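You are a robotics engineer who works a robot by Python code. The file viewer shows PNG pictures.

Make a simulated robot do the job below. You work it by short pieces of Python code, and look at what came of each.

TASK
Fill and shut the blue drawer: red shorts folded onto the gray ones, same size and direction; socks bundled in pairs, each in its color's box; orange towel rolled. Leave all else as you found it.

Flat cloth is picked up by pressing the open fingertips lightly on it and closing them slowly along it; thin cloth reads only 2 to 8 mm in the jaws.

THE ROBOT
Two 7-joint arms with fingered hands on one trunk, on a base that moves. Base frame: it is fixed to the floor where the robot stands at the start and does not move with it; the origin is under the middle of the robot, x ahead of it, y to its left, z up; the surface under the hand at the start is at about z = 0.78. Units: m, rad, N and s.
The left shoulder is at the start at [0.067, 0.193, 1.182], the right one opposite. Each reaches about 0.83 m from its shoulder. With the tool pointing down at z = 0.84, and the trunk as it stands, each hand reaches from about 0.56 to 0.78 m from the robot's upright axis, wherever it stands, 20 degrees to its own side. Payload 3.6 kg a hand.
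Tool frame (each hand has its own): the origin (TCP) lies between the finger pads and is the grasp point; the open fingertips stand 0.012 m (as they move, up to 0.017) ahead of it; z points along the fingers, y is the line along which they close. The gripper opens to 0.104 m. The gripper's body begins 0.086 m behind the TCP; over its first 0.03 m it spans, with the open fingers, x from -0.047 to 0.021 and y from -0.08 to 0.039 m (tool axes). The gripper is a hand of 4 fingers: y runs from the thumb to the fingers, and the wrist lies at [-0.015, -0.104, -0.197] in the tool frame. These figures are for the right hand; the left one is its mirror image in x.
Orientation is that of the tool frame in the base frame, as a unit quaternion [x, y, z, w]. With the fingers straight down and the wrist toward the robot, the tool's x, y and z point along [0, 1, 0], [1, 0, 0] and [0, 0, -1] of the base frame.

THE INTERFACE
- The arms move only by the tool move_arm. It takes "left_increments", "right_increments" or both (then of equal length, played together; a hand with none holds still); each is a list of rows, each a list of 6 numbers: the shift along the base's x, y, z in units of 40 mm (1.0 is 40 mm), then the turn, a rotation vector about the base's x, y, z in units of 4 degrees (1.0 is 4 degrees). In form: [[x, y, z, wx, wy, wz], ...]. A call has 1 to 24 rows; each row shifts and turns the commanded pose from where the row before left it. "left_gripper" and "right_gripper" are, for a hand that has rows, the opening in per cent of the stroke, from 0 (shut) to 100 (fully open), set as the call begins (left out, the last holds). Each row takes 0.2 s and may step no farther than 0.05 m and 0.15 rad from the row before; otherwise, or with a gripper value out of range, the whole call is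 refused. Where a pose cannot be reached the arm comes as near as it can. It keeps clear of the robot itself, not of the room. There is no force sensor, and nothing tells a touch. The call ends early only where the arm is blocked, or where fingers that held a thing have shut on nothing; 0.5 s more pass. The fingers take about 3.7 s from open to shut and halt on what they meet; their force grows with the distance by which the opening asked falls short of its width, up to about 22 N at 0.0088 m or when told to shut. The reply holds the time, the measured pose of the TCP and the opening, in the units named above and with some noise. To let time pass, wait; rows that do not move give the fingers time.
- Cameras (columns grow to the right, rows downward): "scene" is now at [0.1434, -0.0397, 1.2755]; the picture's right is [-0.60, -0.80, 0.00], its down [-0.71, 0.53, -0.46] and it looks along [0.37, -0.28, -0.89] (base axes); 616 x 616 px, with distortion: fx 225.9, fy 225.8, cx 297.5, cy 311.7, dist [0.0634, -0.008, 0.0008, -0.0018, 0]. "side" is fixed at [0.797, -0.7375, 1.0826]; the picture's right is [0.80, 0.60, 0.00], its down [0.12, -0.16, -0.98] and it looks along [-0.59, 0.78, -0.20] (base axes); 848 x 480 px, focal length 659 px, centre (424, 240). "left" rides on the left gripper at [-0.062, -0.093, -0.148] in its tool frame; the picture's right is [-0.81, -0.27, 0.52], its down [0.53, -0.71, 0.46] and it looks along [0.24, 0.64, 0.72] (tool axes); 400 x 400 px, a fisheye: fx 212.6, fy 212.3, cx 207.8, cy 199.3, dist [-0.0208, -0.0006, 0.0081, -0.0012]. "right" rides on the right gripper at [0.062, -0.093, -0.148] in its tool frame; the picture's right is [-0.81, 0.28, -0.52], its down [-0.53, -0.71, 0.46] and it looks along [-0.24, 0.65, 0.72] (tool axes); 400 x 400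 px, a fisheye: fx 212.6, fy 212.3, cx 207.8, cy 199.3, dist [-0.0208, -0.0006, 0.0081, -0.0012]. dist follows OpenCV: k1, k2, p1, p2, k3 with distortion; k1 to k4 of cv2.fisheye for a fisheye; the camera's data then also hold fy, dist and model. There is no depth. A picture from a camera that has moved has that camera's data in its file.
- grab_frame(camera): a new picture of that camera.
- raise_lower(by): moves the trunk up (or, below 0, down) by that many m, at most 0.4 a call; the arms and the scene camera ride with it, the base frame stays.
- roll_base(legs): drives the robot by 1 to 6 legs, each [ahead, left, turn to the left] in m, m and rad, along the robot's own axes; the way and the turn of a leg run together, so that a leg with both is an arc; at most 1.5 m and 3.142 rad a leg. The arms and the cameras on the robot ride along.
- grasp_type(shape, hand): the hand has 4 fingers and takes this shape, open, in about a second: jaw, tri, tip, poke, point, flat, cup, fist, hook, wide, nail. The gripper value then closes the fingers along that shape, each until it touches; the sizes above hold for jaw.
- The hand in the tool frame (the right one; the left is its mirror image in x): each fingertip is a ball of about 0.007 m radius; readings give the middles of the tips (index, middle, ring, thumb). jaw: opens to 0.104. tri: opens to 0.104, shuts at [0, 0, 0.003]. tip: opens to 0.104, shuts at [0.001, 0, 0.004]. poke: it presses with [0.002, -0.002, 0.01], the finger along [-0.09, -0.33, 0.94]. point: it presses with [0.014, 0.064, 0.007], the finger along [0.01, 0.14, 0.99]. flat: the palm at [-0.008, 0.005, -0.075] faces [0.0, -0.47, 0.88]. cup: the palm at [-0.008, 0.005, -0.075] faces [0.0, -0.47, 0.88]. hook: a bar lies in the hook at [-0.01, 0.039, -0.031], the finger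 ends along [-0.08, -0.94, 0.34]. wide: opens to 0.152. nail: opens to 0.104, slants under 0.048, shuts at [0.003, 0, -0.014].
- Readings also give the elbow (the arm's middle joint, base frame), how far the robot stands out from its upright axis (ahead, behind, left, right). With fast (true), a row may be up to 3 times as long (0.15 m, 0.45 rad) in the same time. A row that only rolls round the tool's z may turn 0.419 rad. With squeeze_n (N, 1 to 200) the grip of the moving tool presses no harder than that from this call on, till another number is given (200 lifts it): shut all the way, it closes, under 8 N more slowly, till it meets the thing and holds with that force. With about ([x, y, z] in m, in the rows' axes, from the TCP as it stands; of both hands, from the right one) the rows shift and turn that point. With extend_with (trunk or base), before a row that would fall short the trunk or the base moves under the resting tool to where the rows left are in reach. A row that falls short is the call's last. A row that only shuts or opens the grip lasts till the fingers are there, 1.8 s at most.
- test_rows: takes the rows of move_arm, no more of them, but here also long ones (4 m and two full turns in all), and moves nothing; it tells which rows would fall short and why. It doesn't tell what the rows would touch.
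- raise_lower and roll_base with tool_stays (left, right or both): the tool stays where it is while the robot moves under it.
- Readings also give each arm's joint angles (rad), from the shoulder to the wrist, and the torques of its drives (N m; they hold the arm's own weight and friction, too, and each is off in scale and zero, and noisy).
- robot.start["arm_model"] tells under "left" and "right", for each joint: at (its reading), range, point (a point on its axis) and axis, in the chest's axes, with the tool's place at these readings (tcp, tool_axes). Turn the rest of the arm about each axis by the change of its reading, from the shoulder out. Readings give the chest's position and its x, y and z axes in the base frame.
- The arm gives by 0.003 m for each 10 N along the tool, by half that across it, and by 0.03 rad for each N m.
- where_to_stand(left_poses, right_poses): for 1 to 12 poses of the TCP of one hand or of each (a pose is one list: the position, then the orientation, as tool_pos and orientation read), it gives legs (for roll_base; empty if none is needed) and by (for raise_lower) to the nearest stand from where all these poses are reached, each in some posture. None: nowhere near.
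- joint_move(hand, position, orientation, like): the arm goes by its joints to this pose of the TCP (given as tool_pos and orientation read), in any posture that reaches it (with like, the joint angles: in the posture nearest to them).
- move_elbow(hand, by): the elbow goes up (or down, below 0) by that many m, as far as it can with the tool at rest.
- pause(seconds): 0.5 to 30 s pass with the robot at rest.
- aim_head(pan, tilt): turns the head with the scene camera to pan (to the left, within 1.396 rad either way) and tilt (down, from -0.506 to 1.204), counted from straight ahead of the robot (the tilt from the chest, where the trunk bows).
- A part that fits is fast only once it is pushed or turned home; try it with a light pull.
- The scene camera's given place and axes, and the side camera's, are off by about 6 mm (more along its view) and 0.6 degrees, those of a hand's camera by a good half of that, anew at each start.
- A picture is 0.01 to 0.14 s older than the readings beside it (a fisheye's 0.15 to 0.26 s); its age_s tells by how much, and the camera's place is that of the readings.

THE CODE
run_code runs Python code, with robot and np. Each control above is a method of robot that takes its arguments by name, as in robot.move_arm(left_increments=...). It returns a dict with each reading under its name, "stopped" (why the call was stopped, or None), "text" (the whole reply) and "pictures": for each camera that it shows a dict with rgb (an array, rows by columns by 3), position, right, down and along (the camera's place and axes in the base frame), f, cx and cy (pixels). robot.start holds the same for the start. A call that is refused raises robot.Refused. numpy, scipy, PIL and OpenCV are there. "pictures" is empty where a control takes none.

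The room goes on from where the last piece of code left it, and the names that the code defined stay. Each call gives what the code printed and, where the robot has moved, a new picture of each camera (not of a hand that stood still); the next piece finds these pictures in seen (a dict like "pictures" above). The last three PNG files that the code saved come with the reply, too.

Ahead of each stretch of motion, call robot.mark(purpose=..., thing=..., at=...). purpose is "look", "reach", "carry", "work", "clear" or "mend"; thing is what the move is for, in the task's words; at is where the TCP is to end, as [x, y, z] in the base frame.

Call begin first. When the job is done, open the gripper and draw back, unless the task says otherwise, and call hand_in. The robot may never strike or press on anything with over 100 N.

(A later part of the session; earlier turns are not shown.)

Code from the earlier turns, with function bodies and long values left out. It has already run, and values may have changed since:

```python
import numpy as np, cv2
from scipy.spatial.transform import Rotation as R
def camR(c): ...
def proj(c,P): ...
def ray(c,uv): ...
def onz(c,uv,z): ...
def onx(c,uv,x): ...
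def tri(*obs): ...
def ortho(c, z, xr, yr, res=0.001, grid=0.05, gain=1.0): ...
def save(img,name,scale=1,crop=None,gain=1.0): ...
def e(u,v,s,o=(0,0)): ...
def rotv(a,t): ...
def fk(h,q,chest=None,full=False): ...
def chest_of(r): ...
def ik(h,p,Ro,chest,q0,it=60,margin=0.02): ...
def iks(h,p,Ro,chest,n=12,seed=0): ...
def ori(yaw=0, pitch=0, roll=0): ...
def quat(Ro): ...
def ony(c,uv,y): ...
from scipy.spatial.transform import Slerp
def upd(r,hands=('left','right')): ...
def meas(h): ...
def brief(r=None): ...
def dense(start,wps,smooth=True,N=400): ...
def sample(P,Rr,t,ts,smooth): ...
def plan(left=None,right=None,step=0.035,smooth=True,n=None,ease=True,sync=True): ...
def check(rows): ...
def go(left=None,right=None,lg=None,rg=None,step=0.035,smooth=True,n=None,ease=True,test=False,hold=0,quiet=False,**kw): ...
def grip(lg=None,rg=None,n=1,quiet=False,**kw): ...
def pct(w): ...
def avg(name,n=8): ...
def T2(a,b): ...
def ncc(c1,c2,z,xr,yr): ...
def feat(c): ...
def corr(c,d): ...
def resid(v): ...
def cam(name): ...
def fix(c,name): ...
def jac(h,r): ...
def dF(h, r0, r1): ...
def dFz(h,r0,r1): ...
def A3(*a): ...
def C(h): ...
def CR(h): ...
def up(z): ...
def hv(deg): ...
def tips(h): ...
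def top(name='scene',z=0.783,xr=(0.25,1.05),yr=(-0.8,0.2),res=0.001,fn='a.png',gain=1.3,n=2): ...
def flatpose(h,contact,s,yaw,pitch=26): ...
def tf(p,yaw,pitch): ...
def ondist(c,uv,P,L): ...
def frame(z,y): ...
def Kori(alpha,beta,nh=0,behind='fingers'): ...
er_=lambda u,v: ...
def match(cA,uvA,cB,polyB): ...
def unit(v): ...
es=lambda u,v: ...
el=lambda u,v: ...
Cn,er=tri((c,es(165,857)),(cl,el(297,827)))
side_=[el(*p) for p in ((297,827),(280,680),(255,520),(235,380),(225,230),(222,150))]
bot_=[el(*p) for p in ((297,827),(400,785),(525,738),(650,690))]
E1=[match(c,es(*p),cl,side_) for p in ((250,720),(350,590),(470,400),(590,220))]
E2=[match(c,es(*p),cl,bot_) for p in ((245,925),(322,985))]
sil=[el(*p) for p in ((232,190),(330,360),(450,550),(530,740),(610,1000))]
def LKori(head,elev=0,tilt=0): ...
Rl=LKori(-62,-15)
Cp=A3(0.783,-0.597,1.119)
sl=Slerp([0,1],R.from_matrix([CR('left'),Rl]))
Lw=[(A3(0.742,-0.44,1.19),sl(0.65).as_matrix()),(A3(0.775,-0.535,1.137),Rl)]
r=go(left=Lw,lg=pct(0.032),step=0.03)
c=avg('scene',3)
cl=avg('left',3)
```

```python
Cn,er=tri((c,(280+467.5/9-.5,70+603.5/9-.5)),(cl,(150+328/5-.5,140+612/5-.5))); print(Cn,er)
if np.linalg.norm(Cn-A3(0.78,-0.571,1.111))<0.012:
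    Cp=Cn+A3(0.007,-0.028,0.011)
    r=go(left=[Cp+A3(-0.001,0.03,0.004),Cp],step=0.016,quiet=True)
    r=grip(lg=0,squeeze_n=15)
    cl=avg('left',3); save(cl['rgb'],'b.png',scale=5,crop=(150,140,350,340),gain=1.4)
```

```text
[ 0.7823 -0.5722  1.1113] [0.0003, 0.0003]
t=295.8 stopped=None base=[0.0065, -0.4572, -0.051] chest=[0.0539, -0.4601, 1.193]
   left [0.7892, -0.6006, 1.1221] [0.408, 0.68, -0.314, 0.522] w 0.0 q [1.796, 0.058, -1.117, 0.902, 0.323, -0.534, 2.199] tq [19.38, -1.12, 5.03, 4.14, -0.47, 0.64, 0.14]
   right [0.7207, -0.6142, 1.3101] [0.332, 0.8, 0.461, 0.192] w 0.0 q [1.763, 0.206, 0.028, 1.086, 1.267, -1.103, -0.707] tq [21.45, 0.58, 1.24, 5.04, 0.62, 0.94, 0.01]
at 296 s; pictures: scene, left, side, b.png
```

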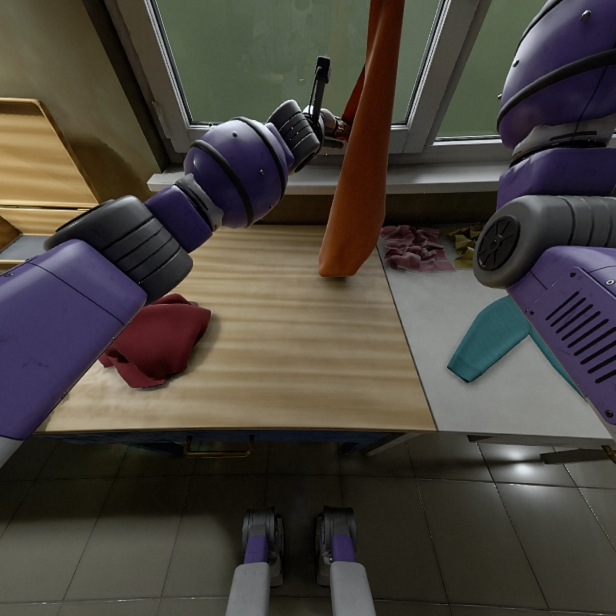

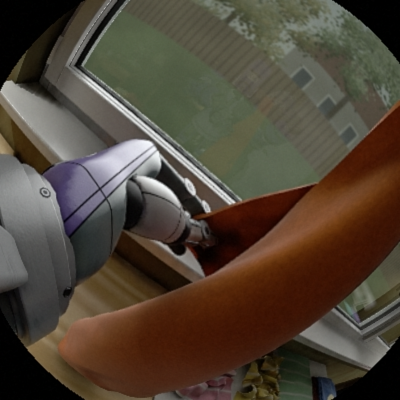

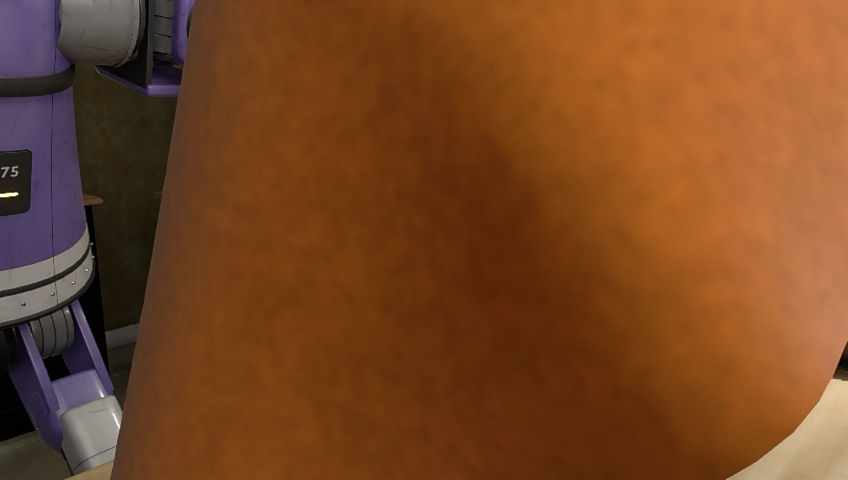

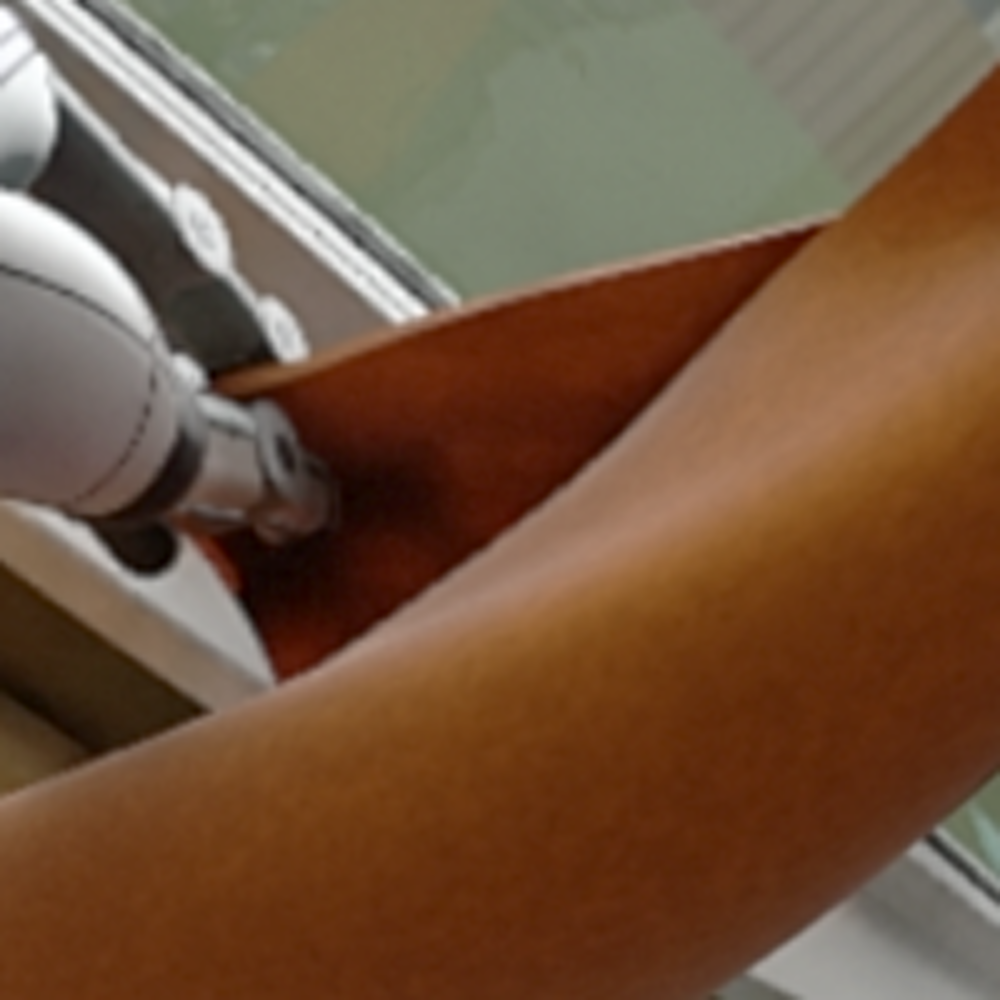

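```python
Rp=[A3(0.728,-0.612,1.315),A3(0.737,-0.61,1.315),A3(0.745,-0.607,1.31)]
ds=[(0.3,0.5,-0.81),(0.15,0.87,-0.47),(0.05,1,0)]
Ls=[(Rp[i]+0.198*unit(ds[i]),LKori(h_,e_,t_)) for i,(h_,e_,t_) in enumerate(((-60,-25,0),(-57,-35,5),(-55,-42,10)))]
Rs=[(p,None) for p in Rp]
t=go(left=Ls,right=Rs,test=True,step=0.022)
if 'every row' in t['text']:
    robot.mark(purpose='work',thing='orange towel, spread by two corners',at=Ls[-1][0].tolist())
    r=go(left=Ls,right=Rs,step=0.022,hold=2)
```

```text
rows 14 every row is in reach
left fingertips at the last pose, as now bent (base frame): [[0.767, -0.414, 1.313], [0.757, -0.403, 1.298], [0.747, -0.393, 1.289], [0.753, -0.416, 1.309]]
right fingertips at the last pose, as now bent (base frame): [[0.745, -0.6, 1.31], [0.757, -0.61, 1.312], [0.762, -0.628, 1.309], [0.746, -0.609, 1.301]]
t=300.2 stopped=None base=[0.0065, -0.4572, -0.051] chest=[0.0539, -0.46, 1.1928]
   left [0.7544, -0.4103, 1.3094] [0.474, 0.781, -0.166, 0.371] w 0.0 q [2.313, 0.382, -1.197, 1.012, 1.061, -1.14, 1.468] tq [18.6, 1.72, 5.96, 1.0, -0.93, 0.6, 0.16]
   right [0.745, -0.6069, 1.3097] [0.332, 0.801, 0.461, 0.191] w 0.0 q [1.843, 0.202, -0.03, 0.901, 1.339, -1.04, -0.812] tq [21.91, 1.36, 2.1, 4.96, 0.22, 1.03, -0.04]
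at 300 s; pictures: scene, right, left, side
```

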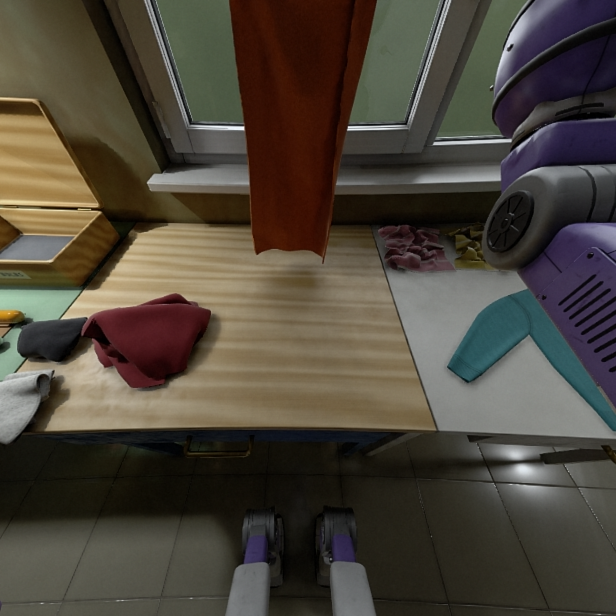

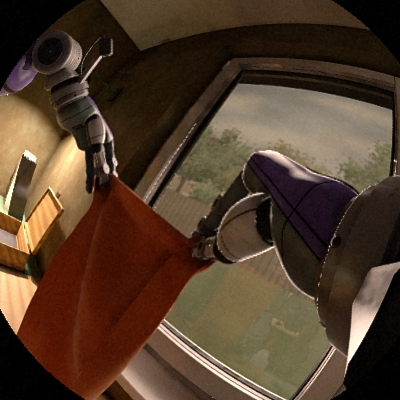

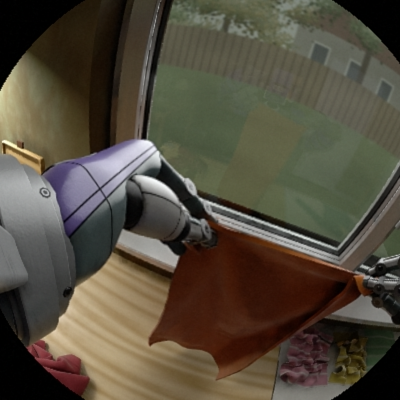

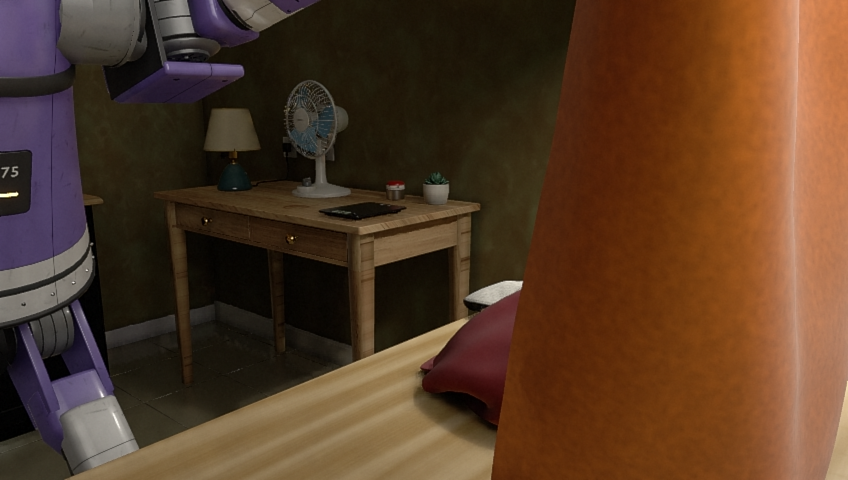

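```python
c=avg('scene',3); cl=avg('left',4); cr=avg('right',4)
save(c['rgb'],'a.png',scale=4,crop=(200,0,420,300),gain=1.9)
save(cl['rgb'],'b.png',scale=4,crop=(130,180,400,400),gain=1.6)
save(cr['rgb'],'c.png',scale=4,crop=(10,140,280,400),gain=1.6)
```

```text
at 303 s; pictures: a.png, b.png, c.png
```

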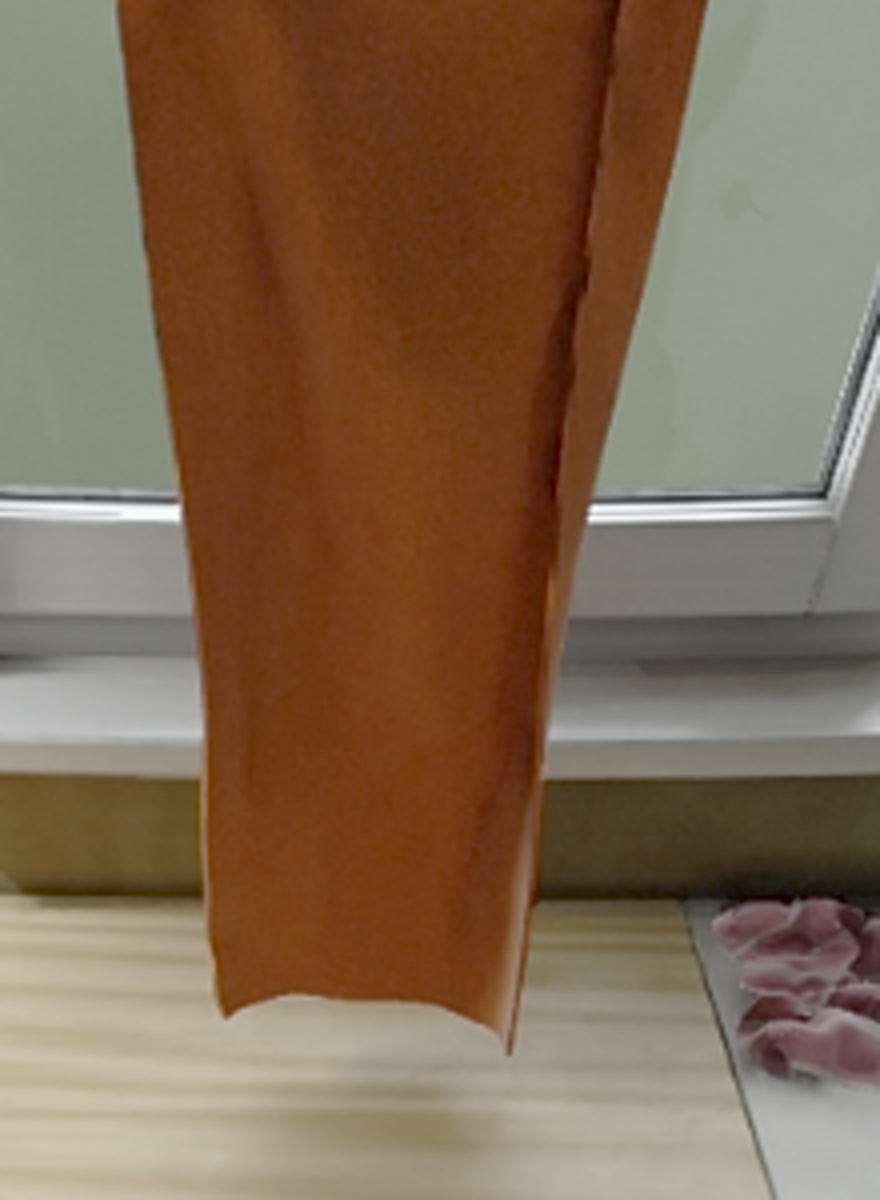

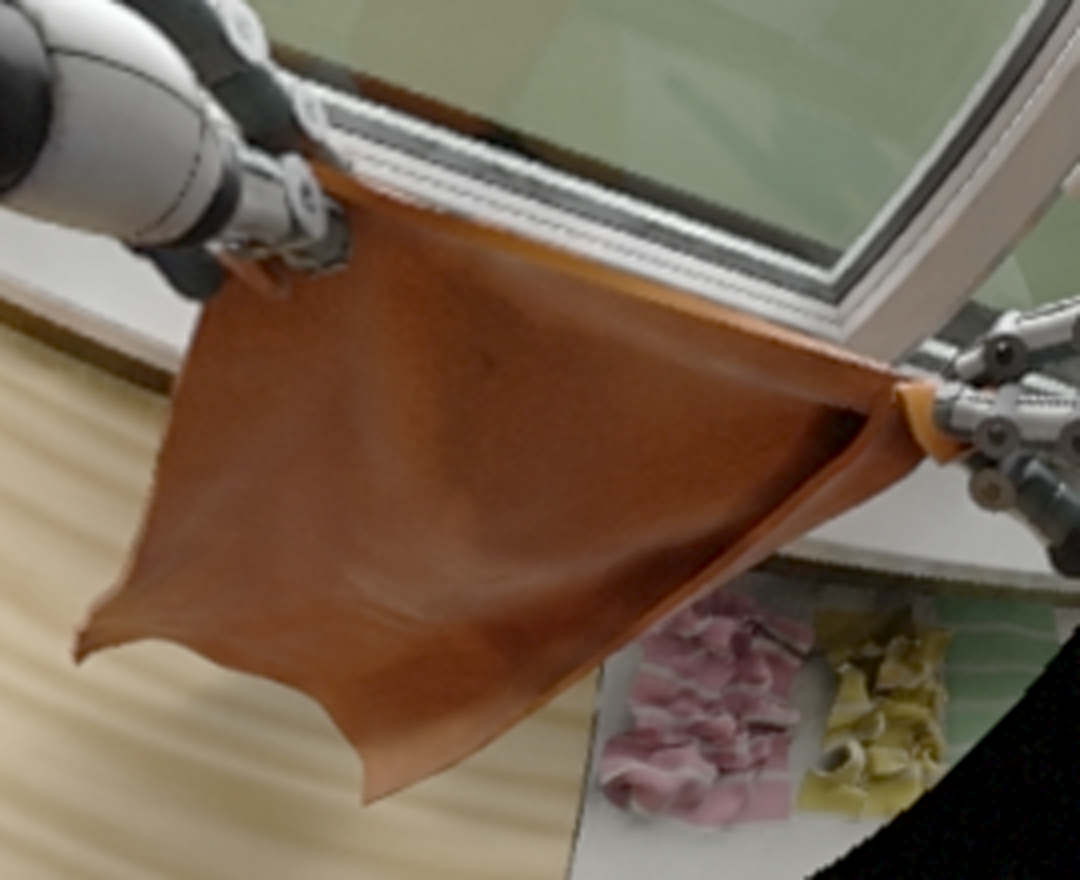

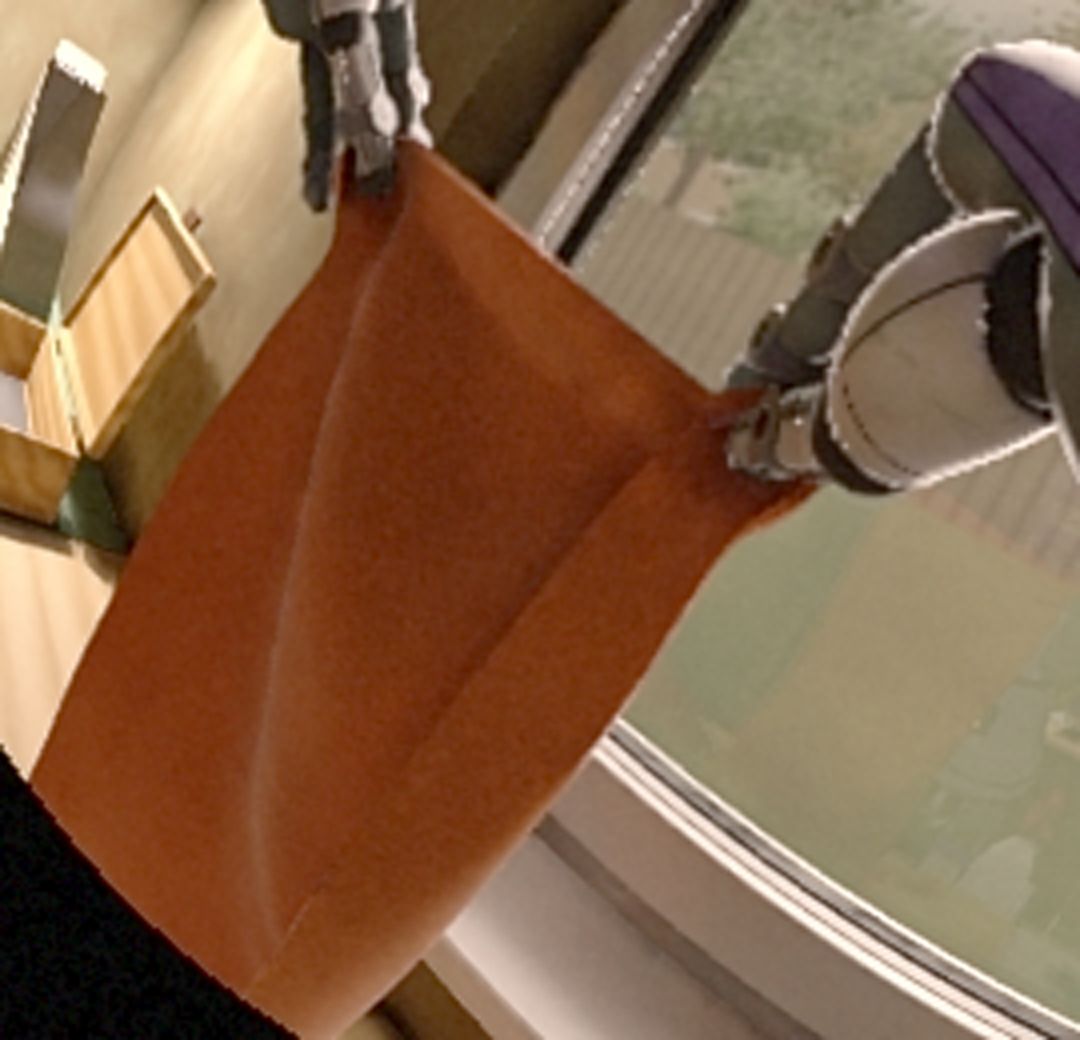

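```python
es=lambda u,v:(200+(u+.5)/4-.5,(v+.5)/4-.5); el=lambda u,v:(130+(u+.5)/4-.5,180+(v+.5)/4-.5)
print(tri((c,es(224,1020)),(cl,el(76,664))),tri((c,es(511,1056)),(cl,el(364,805))),tri((c,es(380,999)),(cl,el(240,668))))
def both(xs,zs,oL,oR,yl=-0.405,yr=-0.603):
    return [(A3(x,yl,z),o) for x,z,o in zip(xs,zs,oL)],[(A3(x,yr,z),o) for x,z,o in zip(xs,zs,oR)]
xs=[0.815,0.80,0.68,0.55,0.43,0.385]; zs=[1.275,1.22,1.10,0.97,0.86,0.825]
oL=[LKori(-45,-35,15),LKori(-45,-38,15),ori(-15,25,-20),ori(-15,20,-15),ori(-15,10,-10),ori(-15,5,-10)]
oR=[ori(45,58),ori(45,55),ori(60,40),ori(80,25),ori(95,15),ori(100,10)]
Ls,Rs=both(xs,zs,oL,oR)
t=go(left=Ls,right=Rs,test=True,step=0.028)
```

```text
(array([ 0.729 , -0.3681,  0.8459]), [0.0006, 0.0006]) (array([ 0.6831, -0.5786,  0.8402]), [0.0006, 0.0006]) (array([ 0.7674, -0.4808,  0.8296]), [0.0059, 0.0059])
rows 28 right hand would fall short: row 1, 2, 3 (row 1: the arm is stretched; short by 0.015 m and 0.0 rad; another posture of the arm reaches the last pose; with extend_with the robot looks for a place from which the rows are in reach)
left fingertips at the last pose, as now bent (base frame): [[0.392, -0.416, 0.822], [0.392, -0.396, 0.819], [0.391, -0.379, 0.819], [0.38, -0.407, 0.821]]
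right fingertips at the last pose, as now bent (base frame): [[0.379, -0.601, 0.821], [0.394, -0.595, 0.82], [0.411, -0.601, 0.825], [0.388, -0.61, 0.819]]
at 303 s; pictures: scene, side
```

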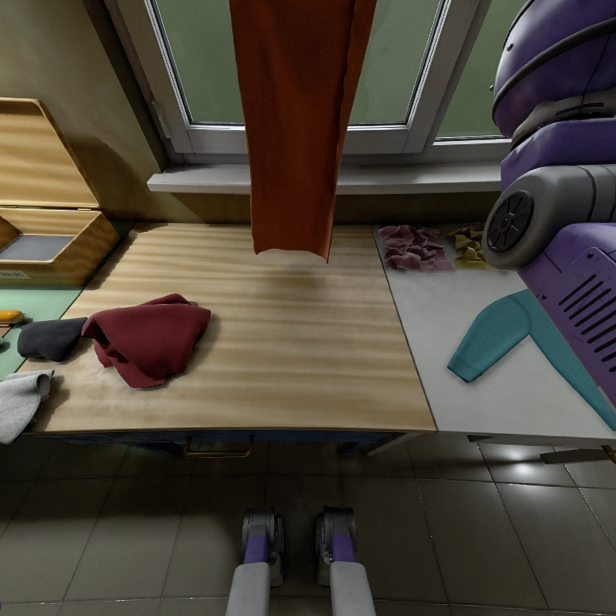

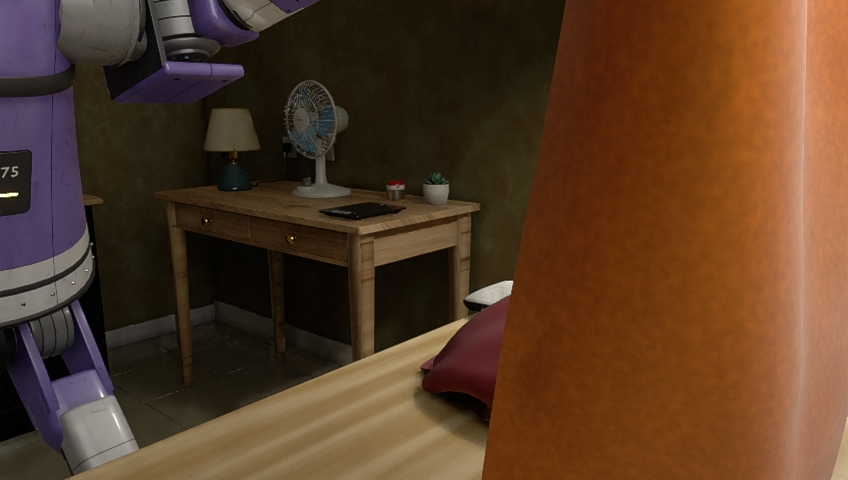

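```python
xs=[0.60,0.46,0.47,0.60,0.72,0.805]; zs=[1.31,1.285,1.225,1.11,1.0,0.935]
oL=[LKori(-68,-42,10),LKori(-78,-42,10),LKori(-78,-42,10),LKori(-65,-42,12),LKori(-48,-42,20),ori(-5,42,-20)]
oR=[ori(55,55),ori(70,50),ori(70,50),ori(60,50),ori(42,50),ori(25,50)]
Ls,Rs=both(xs,zs,oL,oR,-0.41,-0.606)
t=go(left=Ls,right=Rs,test=True,step=0.03)
```

```text
rows 30 every row is in reach
left fingertips at the last pose, as now bent (base frame): [[0.815, -0.418, 0.939], [0.812, -0.4, 0.93], [0.807, -0.385, 0.924], [0.804, -0.414, 0.93]]
right fingertips at the last pose, as now bent (base frame): [[0.807, -0.6, 0.934], [0.817, -0.613, 0.935], [0.814, -0.632, 0.934], [0.804, -0.609, 0.926]]
at 303 s; pictures: scene, side
```

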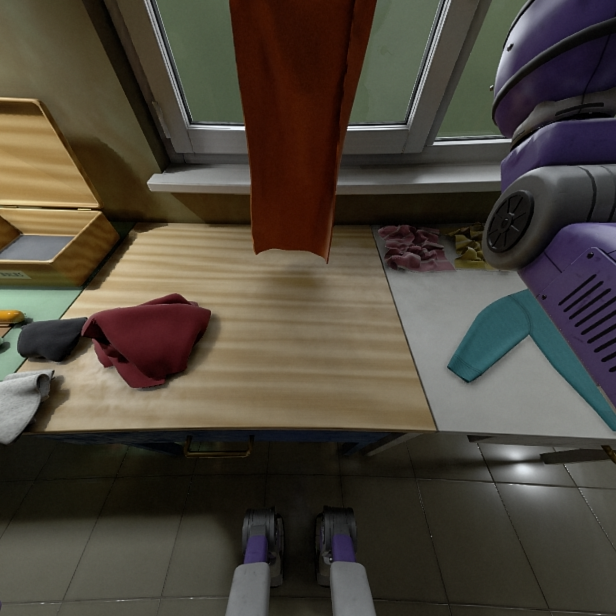

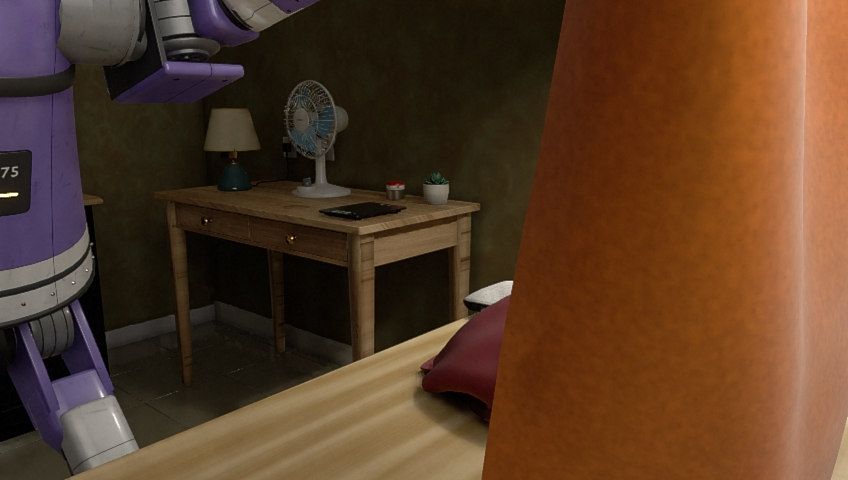

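```python
robot.mark(purpose='work',thing='orange towel, lay flat',at=[0.805,-0.51,0.935])
r=go(left=Ls[:4],right=Rs[:4],step=0.026)
```

```text
t=308.4 stopped=None base=[0.0065, -0.4572, -0.051] chest=[0.0541, -0.46, 1.1919]
   left [0.5994, -0.4102, 1.1101] [0.55, 0.73, -0.192, 0.358] w 0.0 q [1.829, 0.894, -1.189, 2.058, 0.754, -1.059, 1.881] tq [14.29, 1.97, 8.21, 1.12, -0.79, 0.33, 0.14]
   right [0.6001, -0.606, 1.1096] [0.235, 0.875, 0.408, 0.111] w 0.0 q [1.201, 0.297, 0.091, 1.569, 1.497, -1.349, -0.78] tq [16.35, 2.53, 2.39, 4.6, 0.44, 0.86, 0.0]
at 308 s; pictures: scene, right, left, side
```

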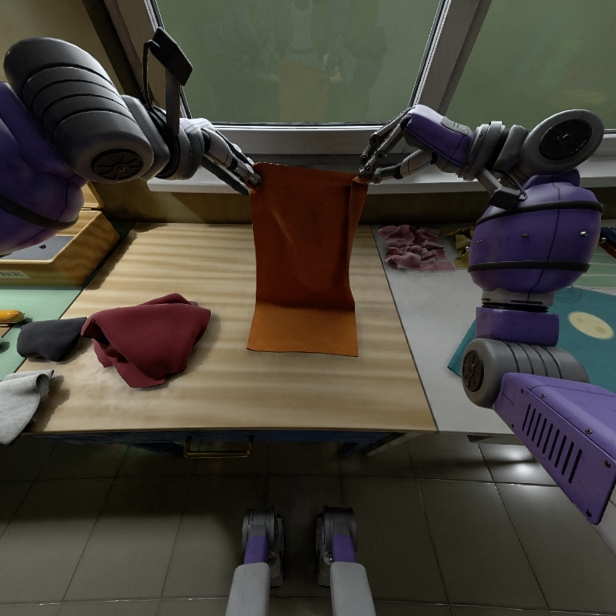

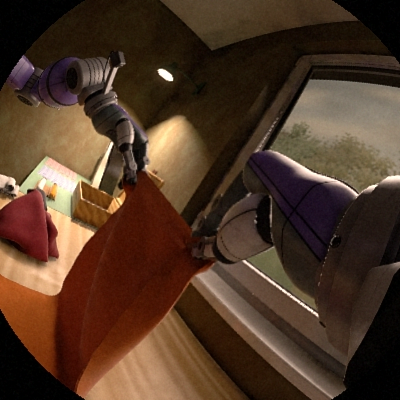

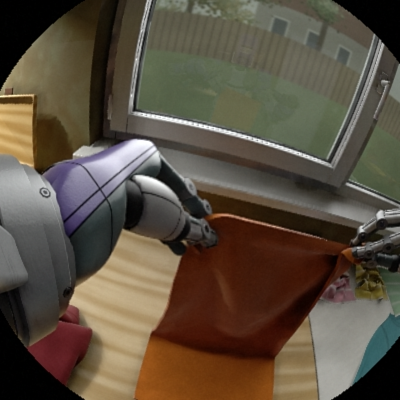

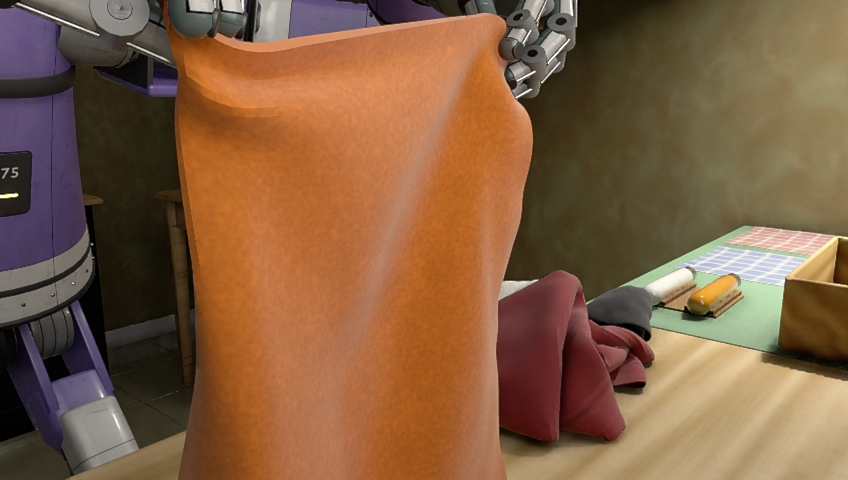

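```python
L2=[(A3(0.72,-0.405,1.0),oL[4]),(A3(0.81,-0.40,0.92),oL[5])]; R2=[(A3(0.72,-0.601,1.0),oR[4]),(A3(0.81,-0.596,0.92),oR[5])]
t=go(left=L2,right=R2,test=True,step=0.026)
if 'every row' in t['text']: r=go(left=L2,right=R2,step=0.026)
```

```text
rows 14 every row is in reach
left fingertips at the last pose, as now bent (base frame): [[0.82, -0.408, 0.924], [0.817, -0.39, 0.915], [0.812, -0.375, 0.909], [0.809, -0.404, 0.916]]
right fingertips at the last pose, as now bent (base frame): [[0.812, -0.59, 0.919], [0.821, -0.603, 0.92], [0.819, -0.622, 0.919], [0.809, -0.599, 0.911]]
t=312.7 stopped=None base=[0.0065, -0.4572, -0.051] chest=[0.0542, -0.46, 1.1914]
   left [0.81, -0.4006, 0.9201] [0.637, 0.666, 0.118, 0.371] w 0.0 q [1.59, 0.347, -1.347, 0.922, -0.389, -0.449, 2.03] tq [17.93, 1.54, 6.18, 2.16, -0.59, -0.49, 0.2]
   right [0.8096, -0.5954, 0.9196] [0.486, 0.765, 0.355, 0.228] w 0.0 q [1.457, 0.017, 0.089, 0.447, 1.63, -0.545, -1.751] tq [21.17, 1.53, 0.4, 6.56, 0.38, 0.43, -0.01]
at 313 s; pictures: scene, right, left, side
```

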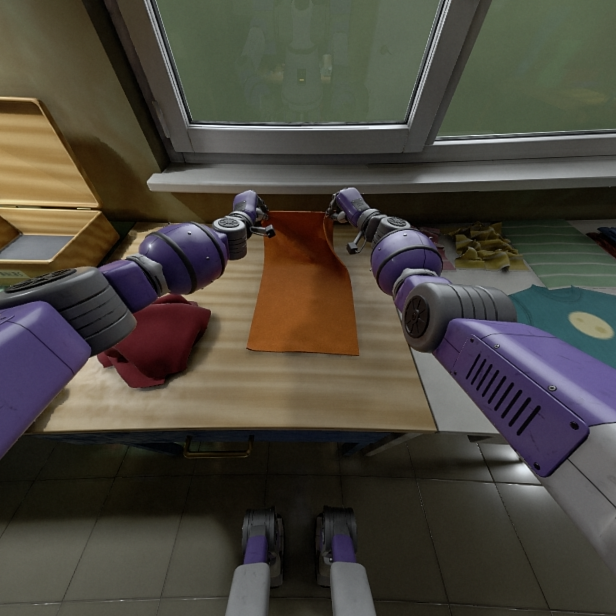

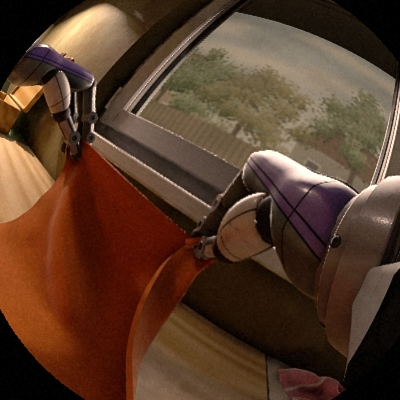

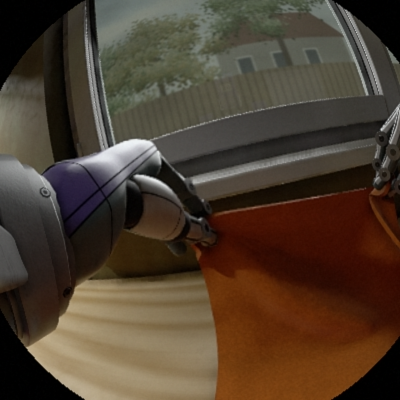

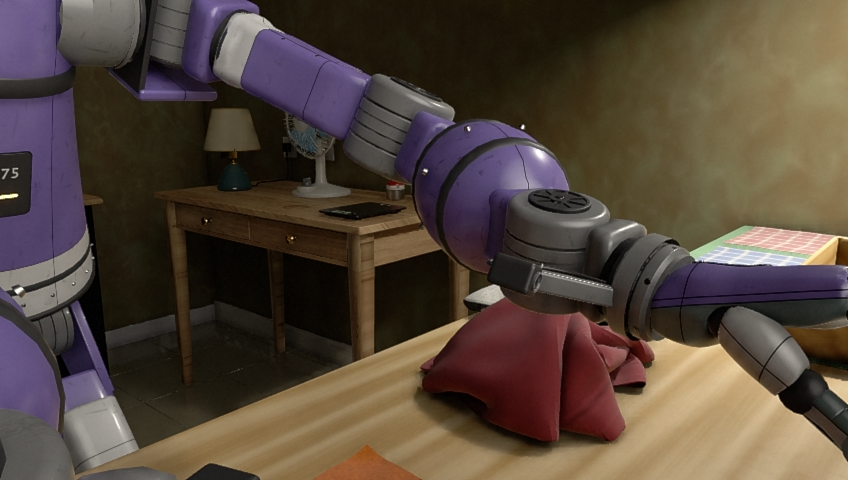

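```python
robot.mark(purpose='clear',thing='orange towel',at=[0.48,-0.5,0.92])
r=grip(lg=pct(0.04),rg=pct(0.04),quiet=True)
L3=[(A3(0.76,-0.37,0.965),ori(-8,38,-12)),(A3(0.47,-0.33,0.92),ori(-12,8))]; R3=[(A3(0.76,-0.63,0.965),ori(22,42)),(A3(0.47,-0.63,0.92),ori(8,8))]
r=go(left=L3,right=R3,step=0.04)
c=top('scene',0.784,(0.3,1.0),(-0.8,-0.2),0.0007)
```

```text
t=316.4 stopped=None base=[0.0065, -0.4572, -0.051] chest=[0.0544, -0.4601, 1.1912]
   left [0.47, -0.3295, 0.9207] [0.776, 0.627, 0.045, 0.057] w 0.0394 q [1.979, 1.079, -1.834, 2.389, 0.515, -1.155, 1.433] tq [11.07, -0.17, 6.61, 1.75, -0.68, 0.16, 0.13]
   right [0.4699, -0.6307, 0.9203] [0.655, 0.752, 0.053, 0.048] w 0.0397 q [0.696, 0.3, -0.176, 2.332, 0.281, -1.679, 0.218] tq [9.88, 1.15, 2.29, 4.02, -0.03, 0.72, -0.02]
at 316 s; pictures: scene, right, left, side, a.png
```

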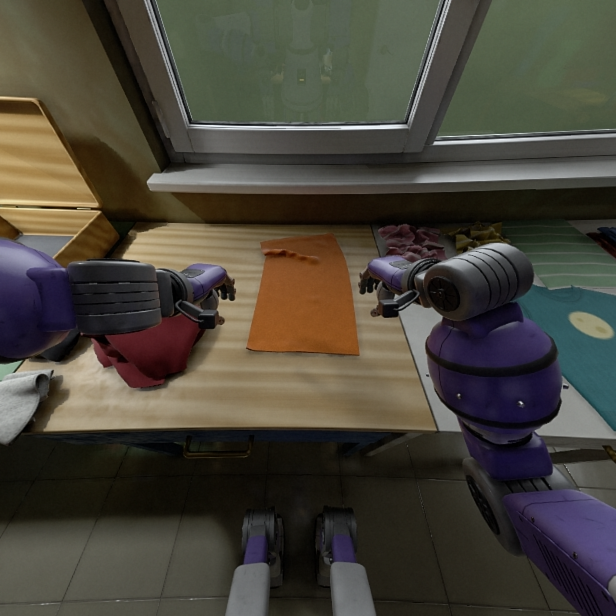

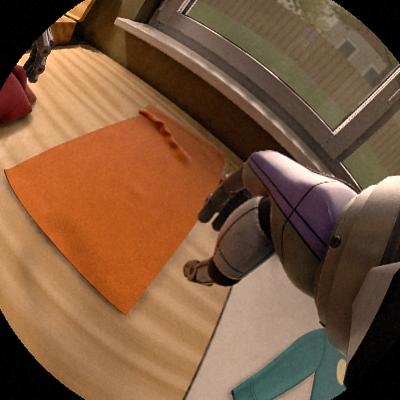

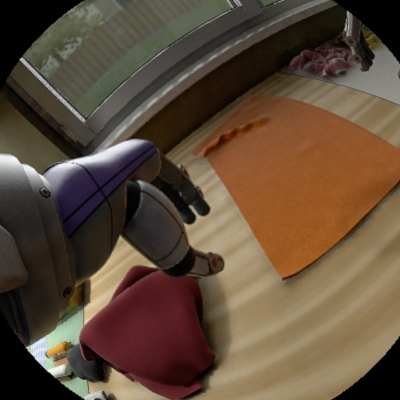

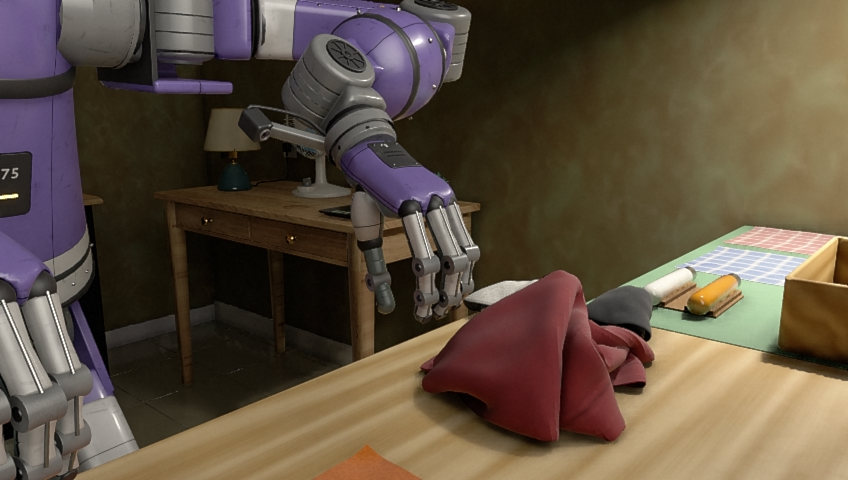

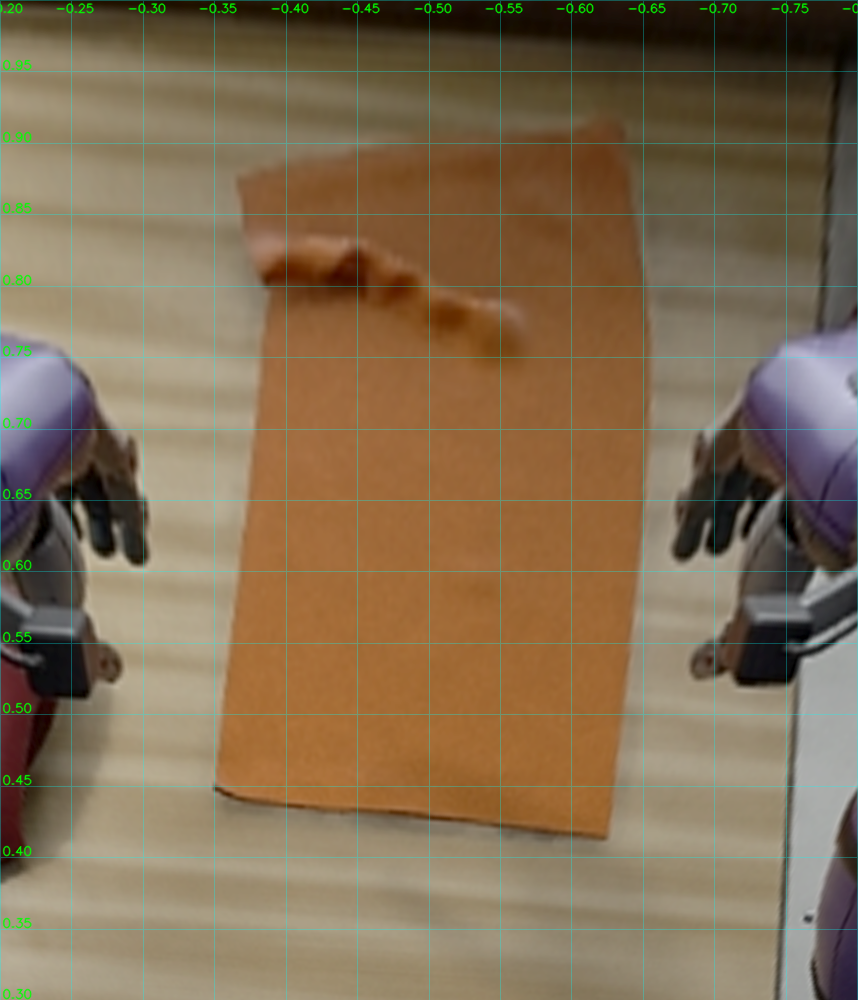

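```python
cr=avg('right',3); cl=avg('left',3)
print(tri((c,(247,349.5)),(cl,(282,279.5))), tri((c,(359,355.5)),(cr,(127,315))))
save(cl['rgb'],'b.png',scale=6,crop=(250,170,400,300),gain=1.2); save(cr['rgb'],'c.png',scale=6,crop=(0,160,170,330),gain=1.2)
TH=-6.0; Tt=hv(TH); Tn=hv(TH+90); TO=A3(0.4305,-0.488,0)
def TP(u,s,z): return TO+u*Tt+s*Tn+up(z)
def TW(u,z,p,s=0.083,yw=6,rl=6,uL=None):
    return (TP(u if uL is None else uL,s,z),ori(TH-yw,p,-rl)),(TP(u,-s,z),ori(TH+yw,p,rl))
def TWs(lst,**k):
    w=[TW(*a,**k) for a in lst]; return dict(left=[a[0] for a in w],right=[a[1] for a in w])
t=go(**TWs([(0.006,0.83,7),(0.006,0.793,7),(-0.035,0.80,3),(-0.01,0.83,-15),(0.05,0.805,-45)]),test=True)
```

```text
(array([ 0.4516, -0.3498,  0.7695]), [0.0003, 0.0003]) (array([ 0.406 , -0.6229,  0.7942]), [0.0019, 0.0019])
rows 13 every row is in reach
left fingertips at the last pose, as now bent (base frame): [[0.504, -0.423, 0.784], [0.507, -0.406, 0.782], [0.512, -0.391, 0.783], [0.468, -0.405, 0.823]]
right fingertips at the last pose, as now bent (base frame): [[0.488, -0.568, 0.783], [0.488, -0.585, 0.782], [0.491, -0.601, 0.782], [0.45, -0.578, 0.822]]
at 316 s; pictures: scene, side, b.png, c.png
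```

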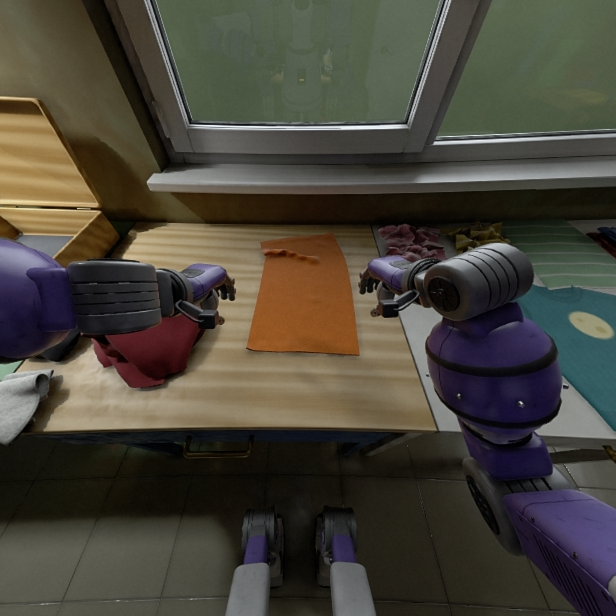

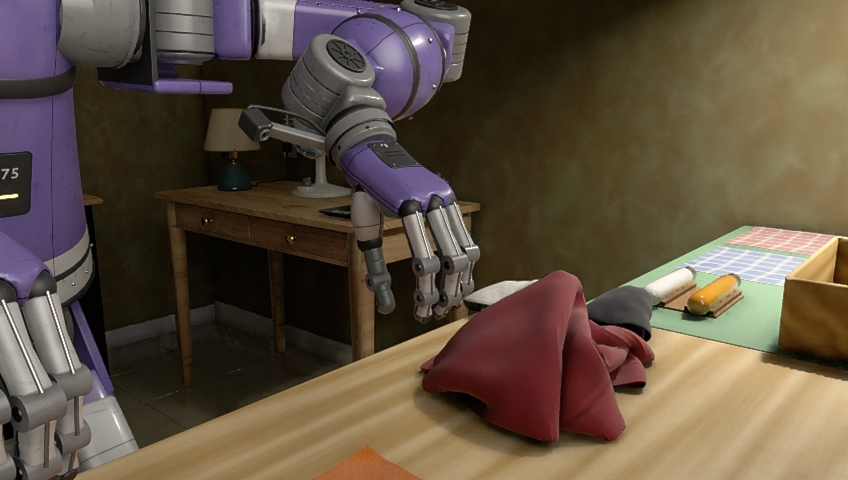

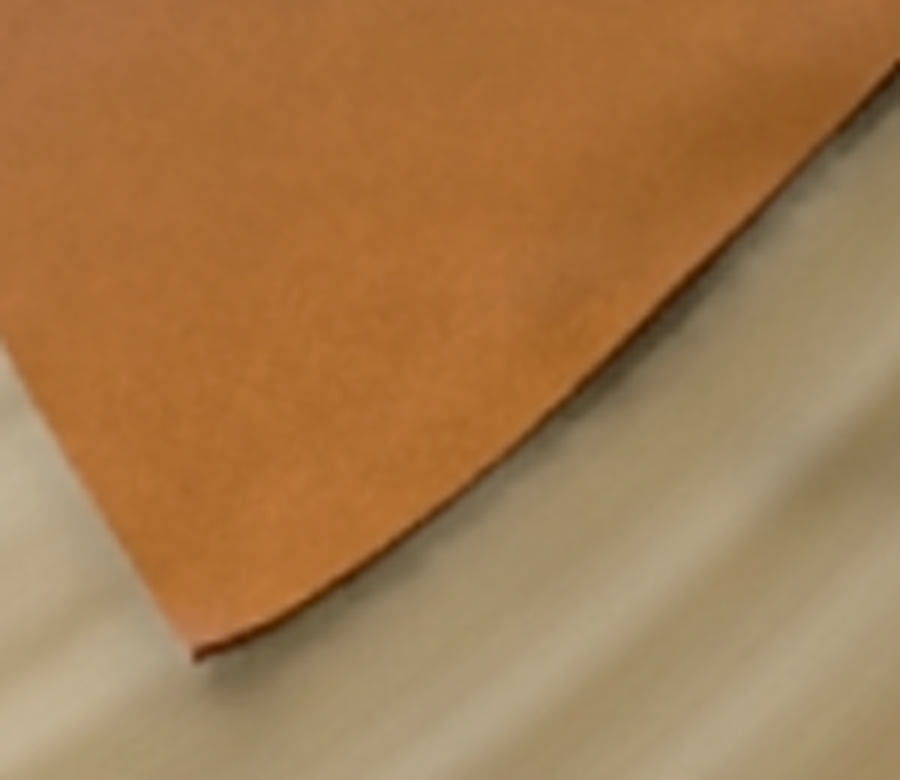

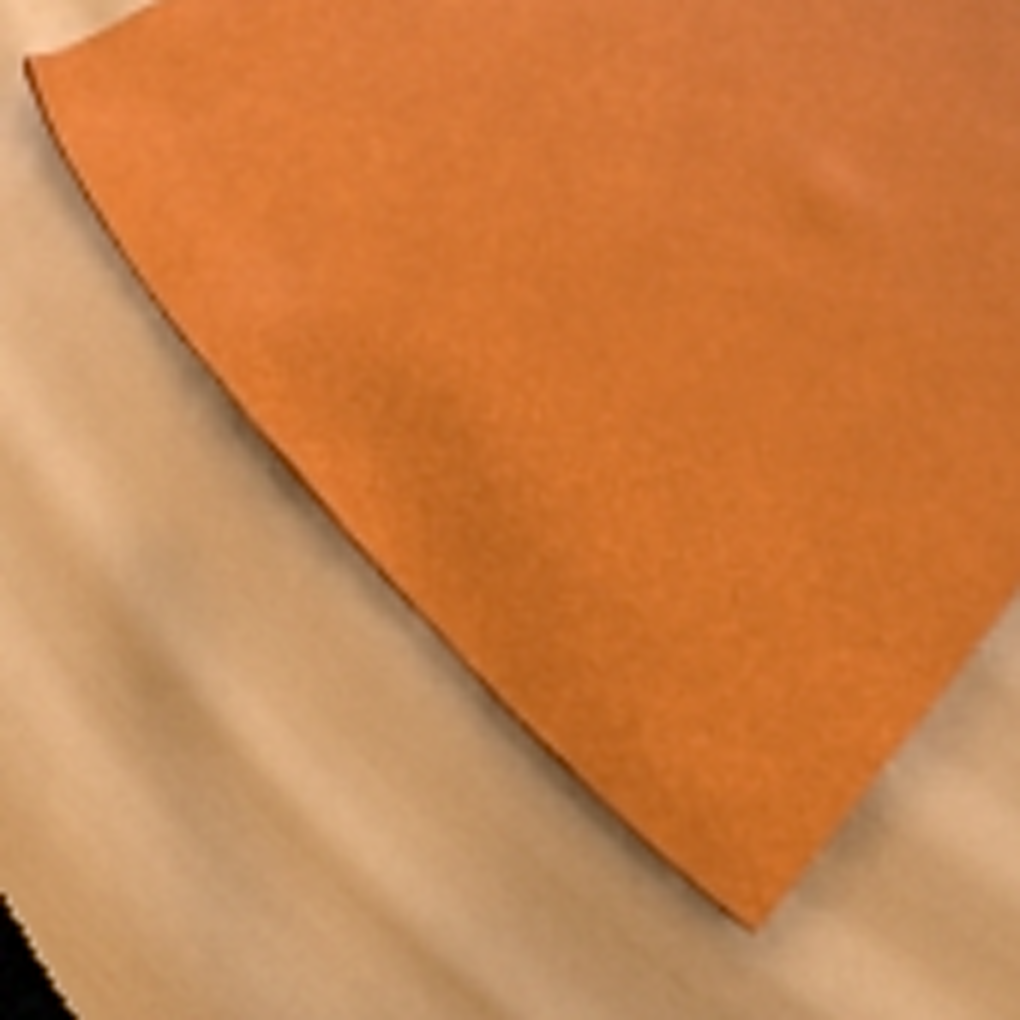

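```python
robot.mark(purpose='reach',thing='orange towel, near edge',at=TP(0.006,0,0.793).tolist())
r=go(**TWs([(0.012,0.84,6),(0.006,0.803,5)]),lg=pct(0.02),rg=pct(0.02),step=0.025)
print(tips('left'),tips('right'))
cr=avg('right',3); cl=avg('left',3)
for h,cc in (('left',cl),('right',cr)):
    im=ortho(cc,0.784,(0.38,0.52),(-0.66,-0.32),0.0003,grid=0.02); save(im,'b.png' if h=='left' else 'c.png')
```

```text
t=318.1 stopped=None base=[0.0065, -0.4572, -0.051] chest=[0.054, -0.4599, 1.1918]
   left [0.4458, -0.4059, 0.8032] [0.772, 0.631, -0.013, 0.069] w 0.0208 q [1.662, 0.796, -1.885, 2.185, 0.209, -1.136, 1.698] tq [11.44, 1.76, 5.9, 3.77, -0.78, 0.04, 0.21]
   right [0.4272, -0.5714, 0.8025] [0.708, 0.703, 0.068, -0.004] w 0.0202 q [0.393, 0.243, -0.377, 2.236, -0.016, -1.358, 0.466] tq [5.66, 0.66, 1.58, 6.07, -0.17, 0.77, 0.01]
[[ 0.4616 -0.4152  0.8014]
 [ 0.4646 -0.3988  0.7996]
 [ 0.4693 -0.3834  0.8006]
 [ 0.4298 -0.4029  0.7982]] [[ 0.4443 -0.5647  0.8006]
 [ 0.4443 -0.5818  0.7983]
 [ 0.4445 -0.5991  0.8014]
 [ 0.4096 -0.5712  0.798 ]]
at 318 s; pictures: scene, right, left, side, b.png, c.png
```

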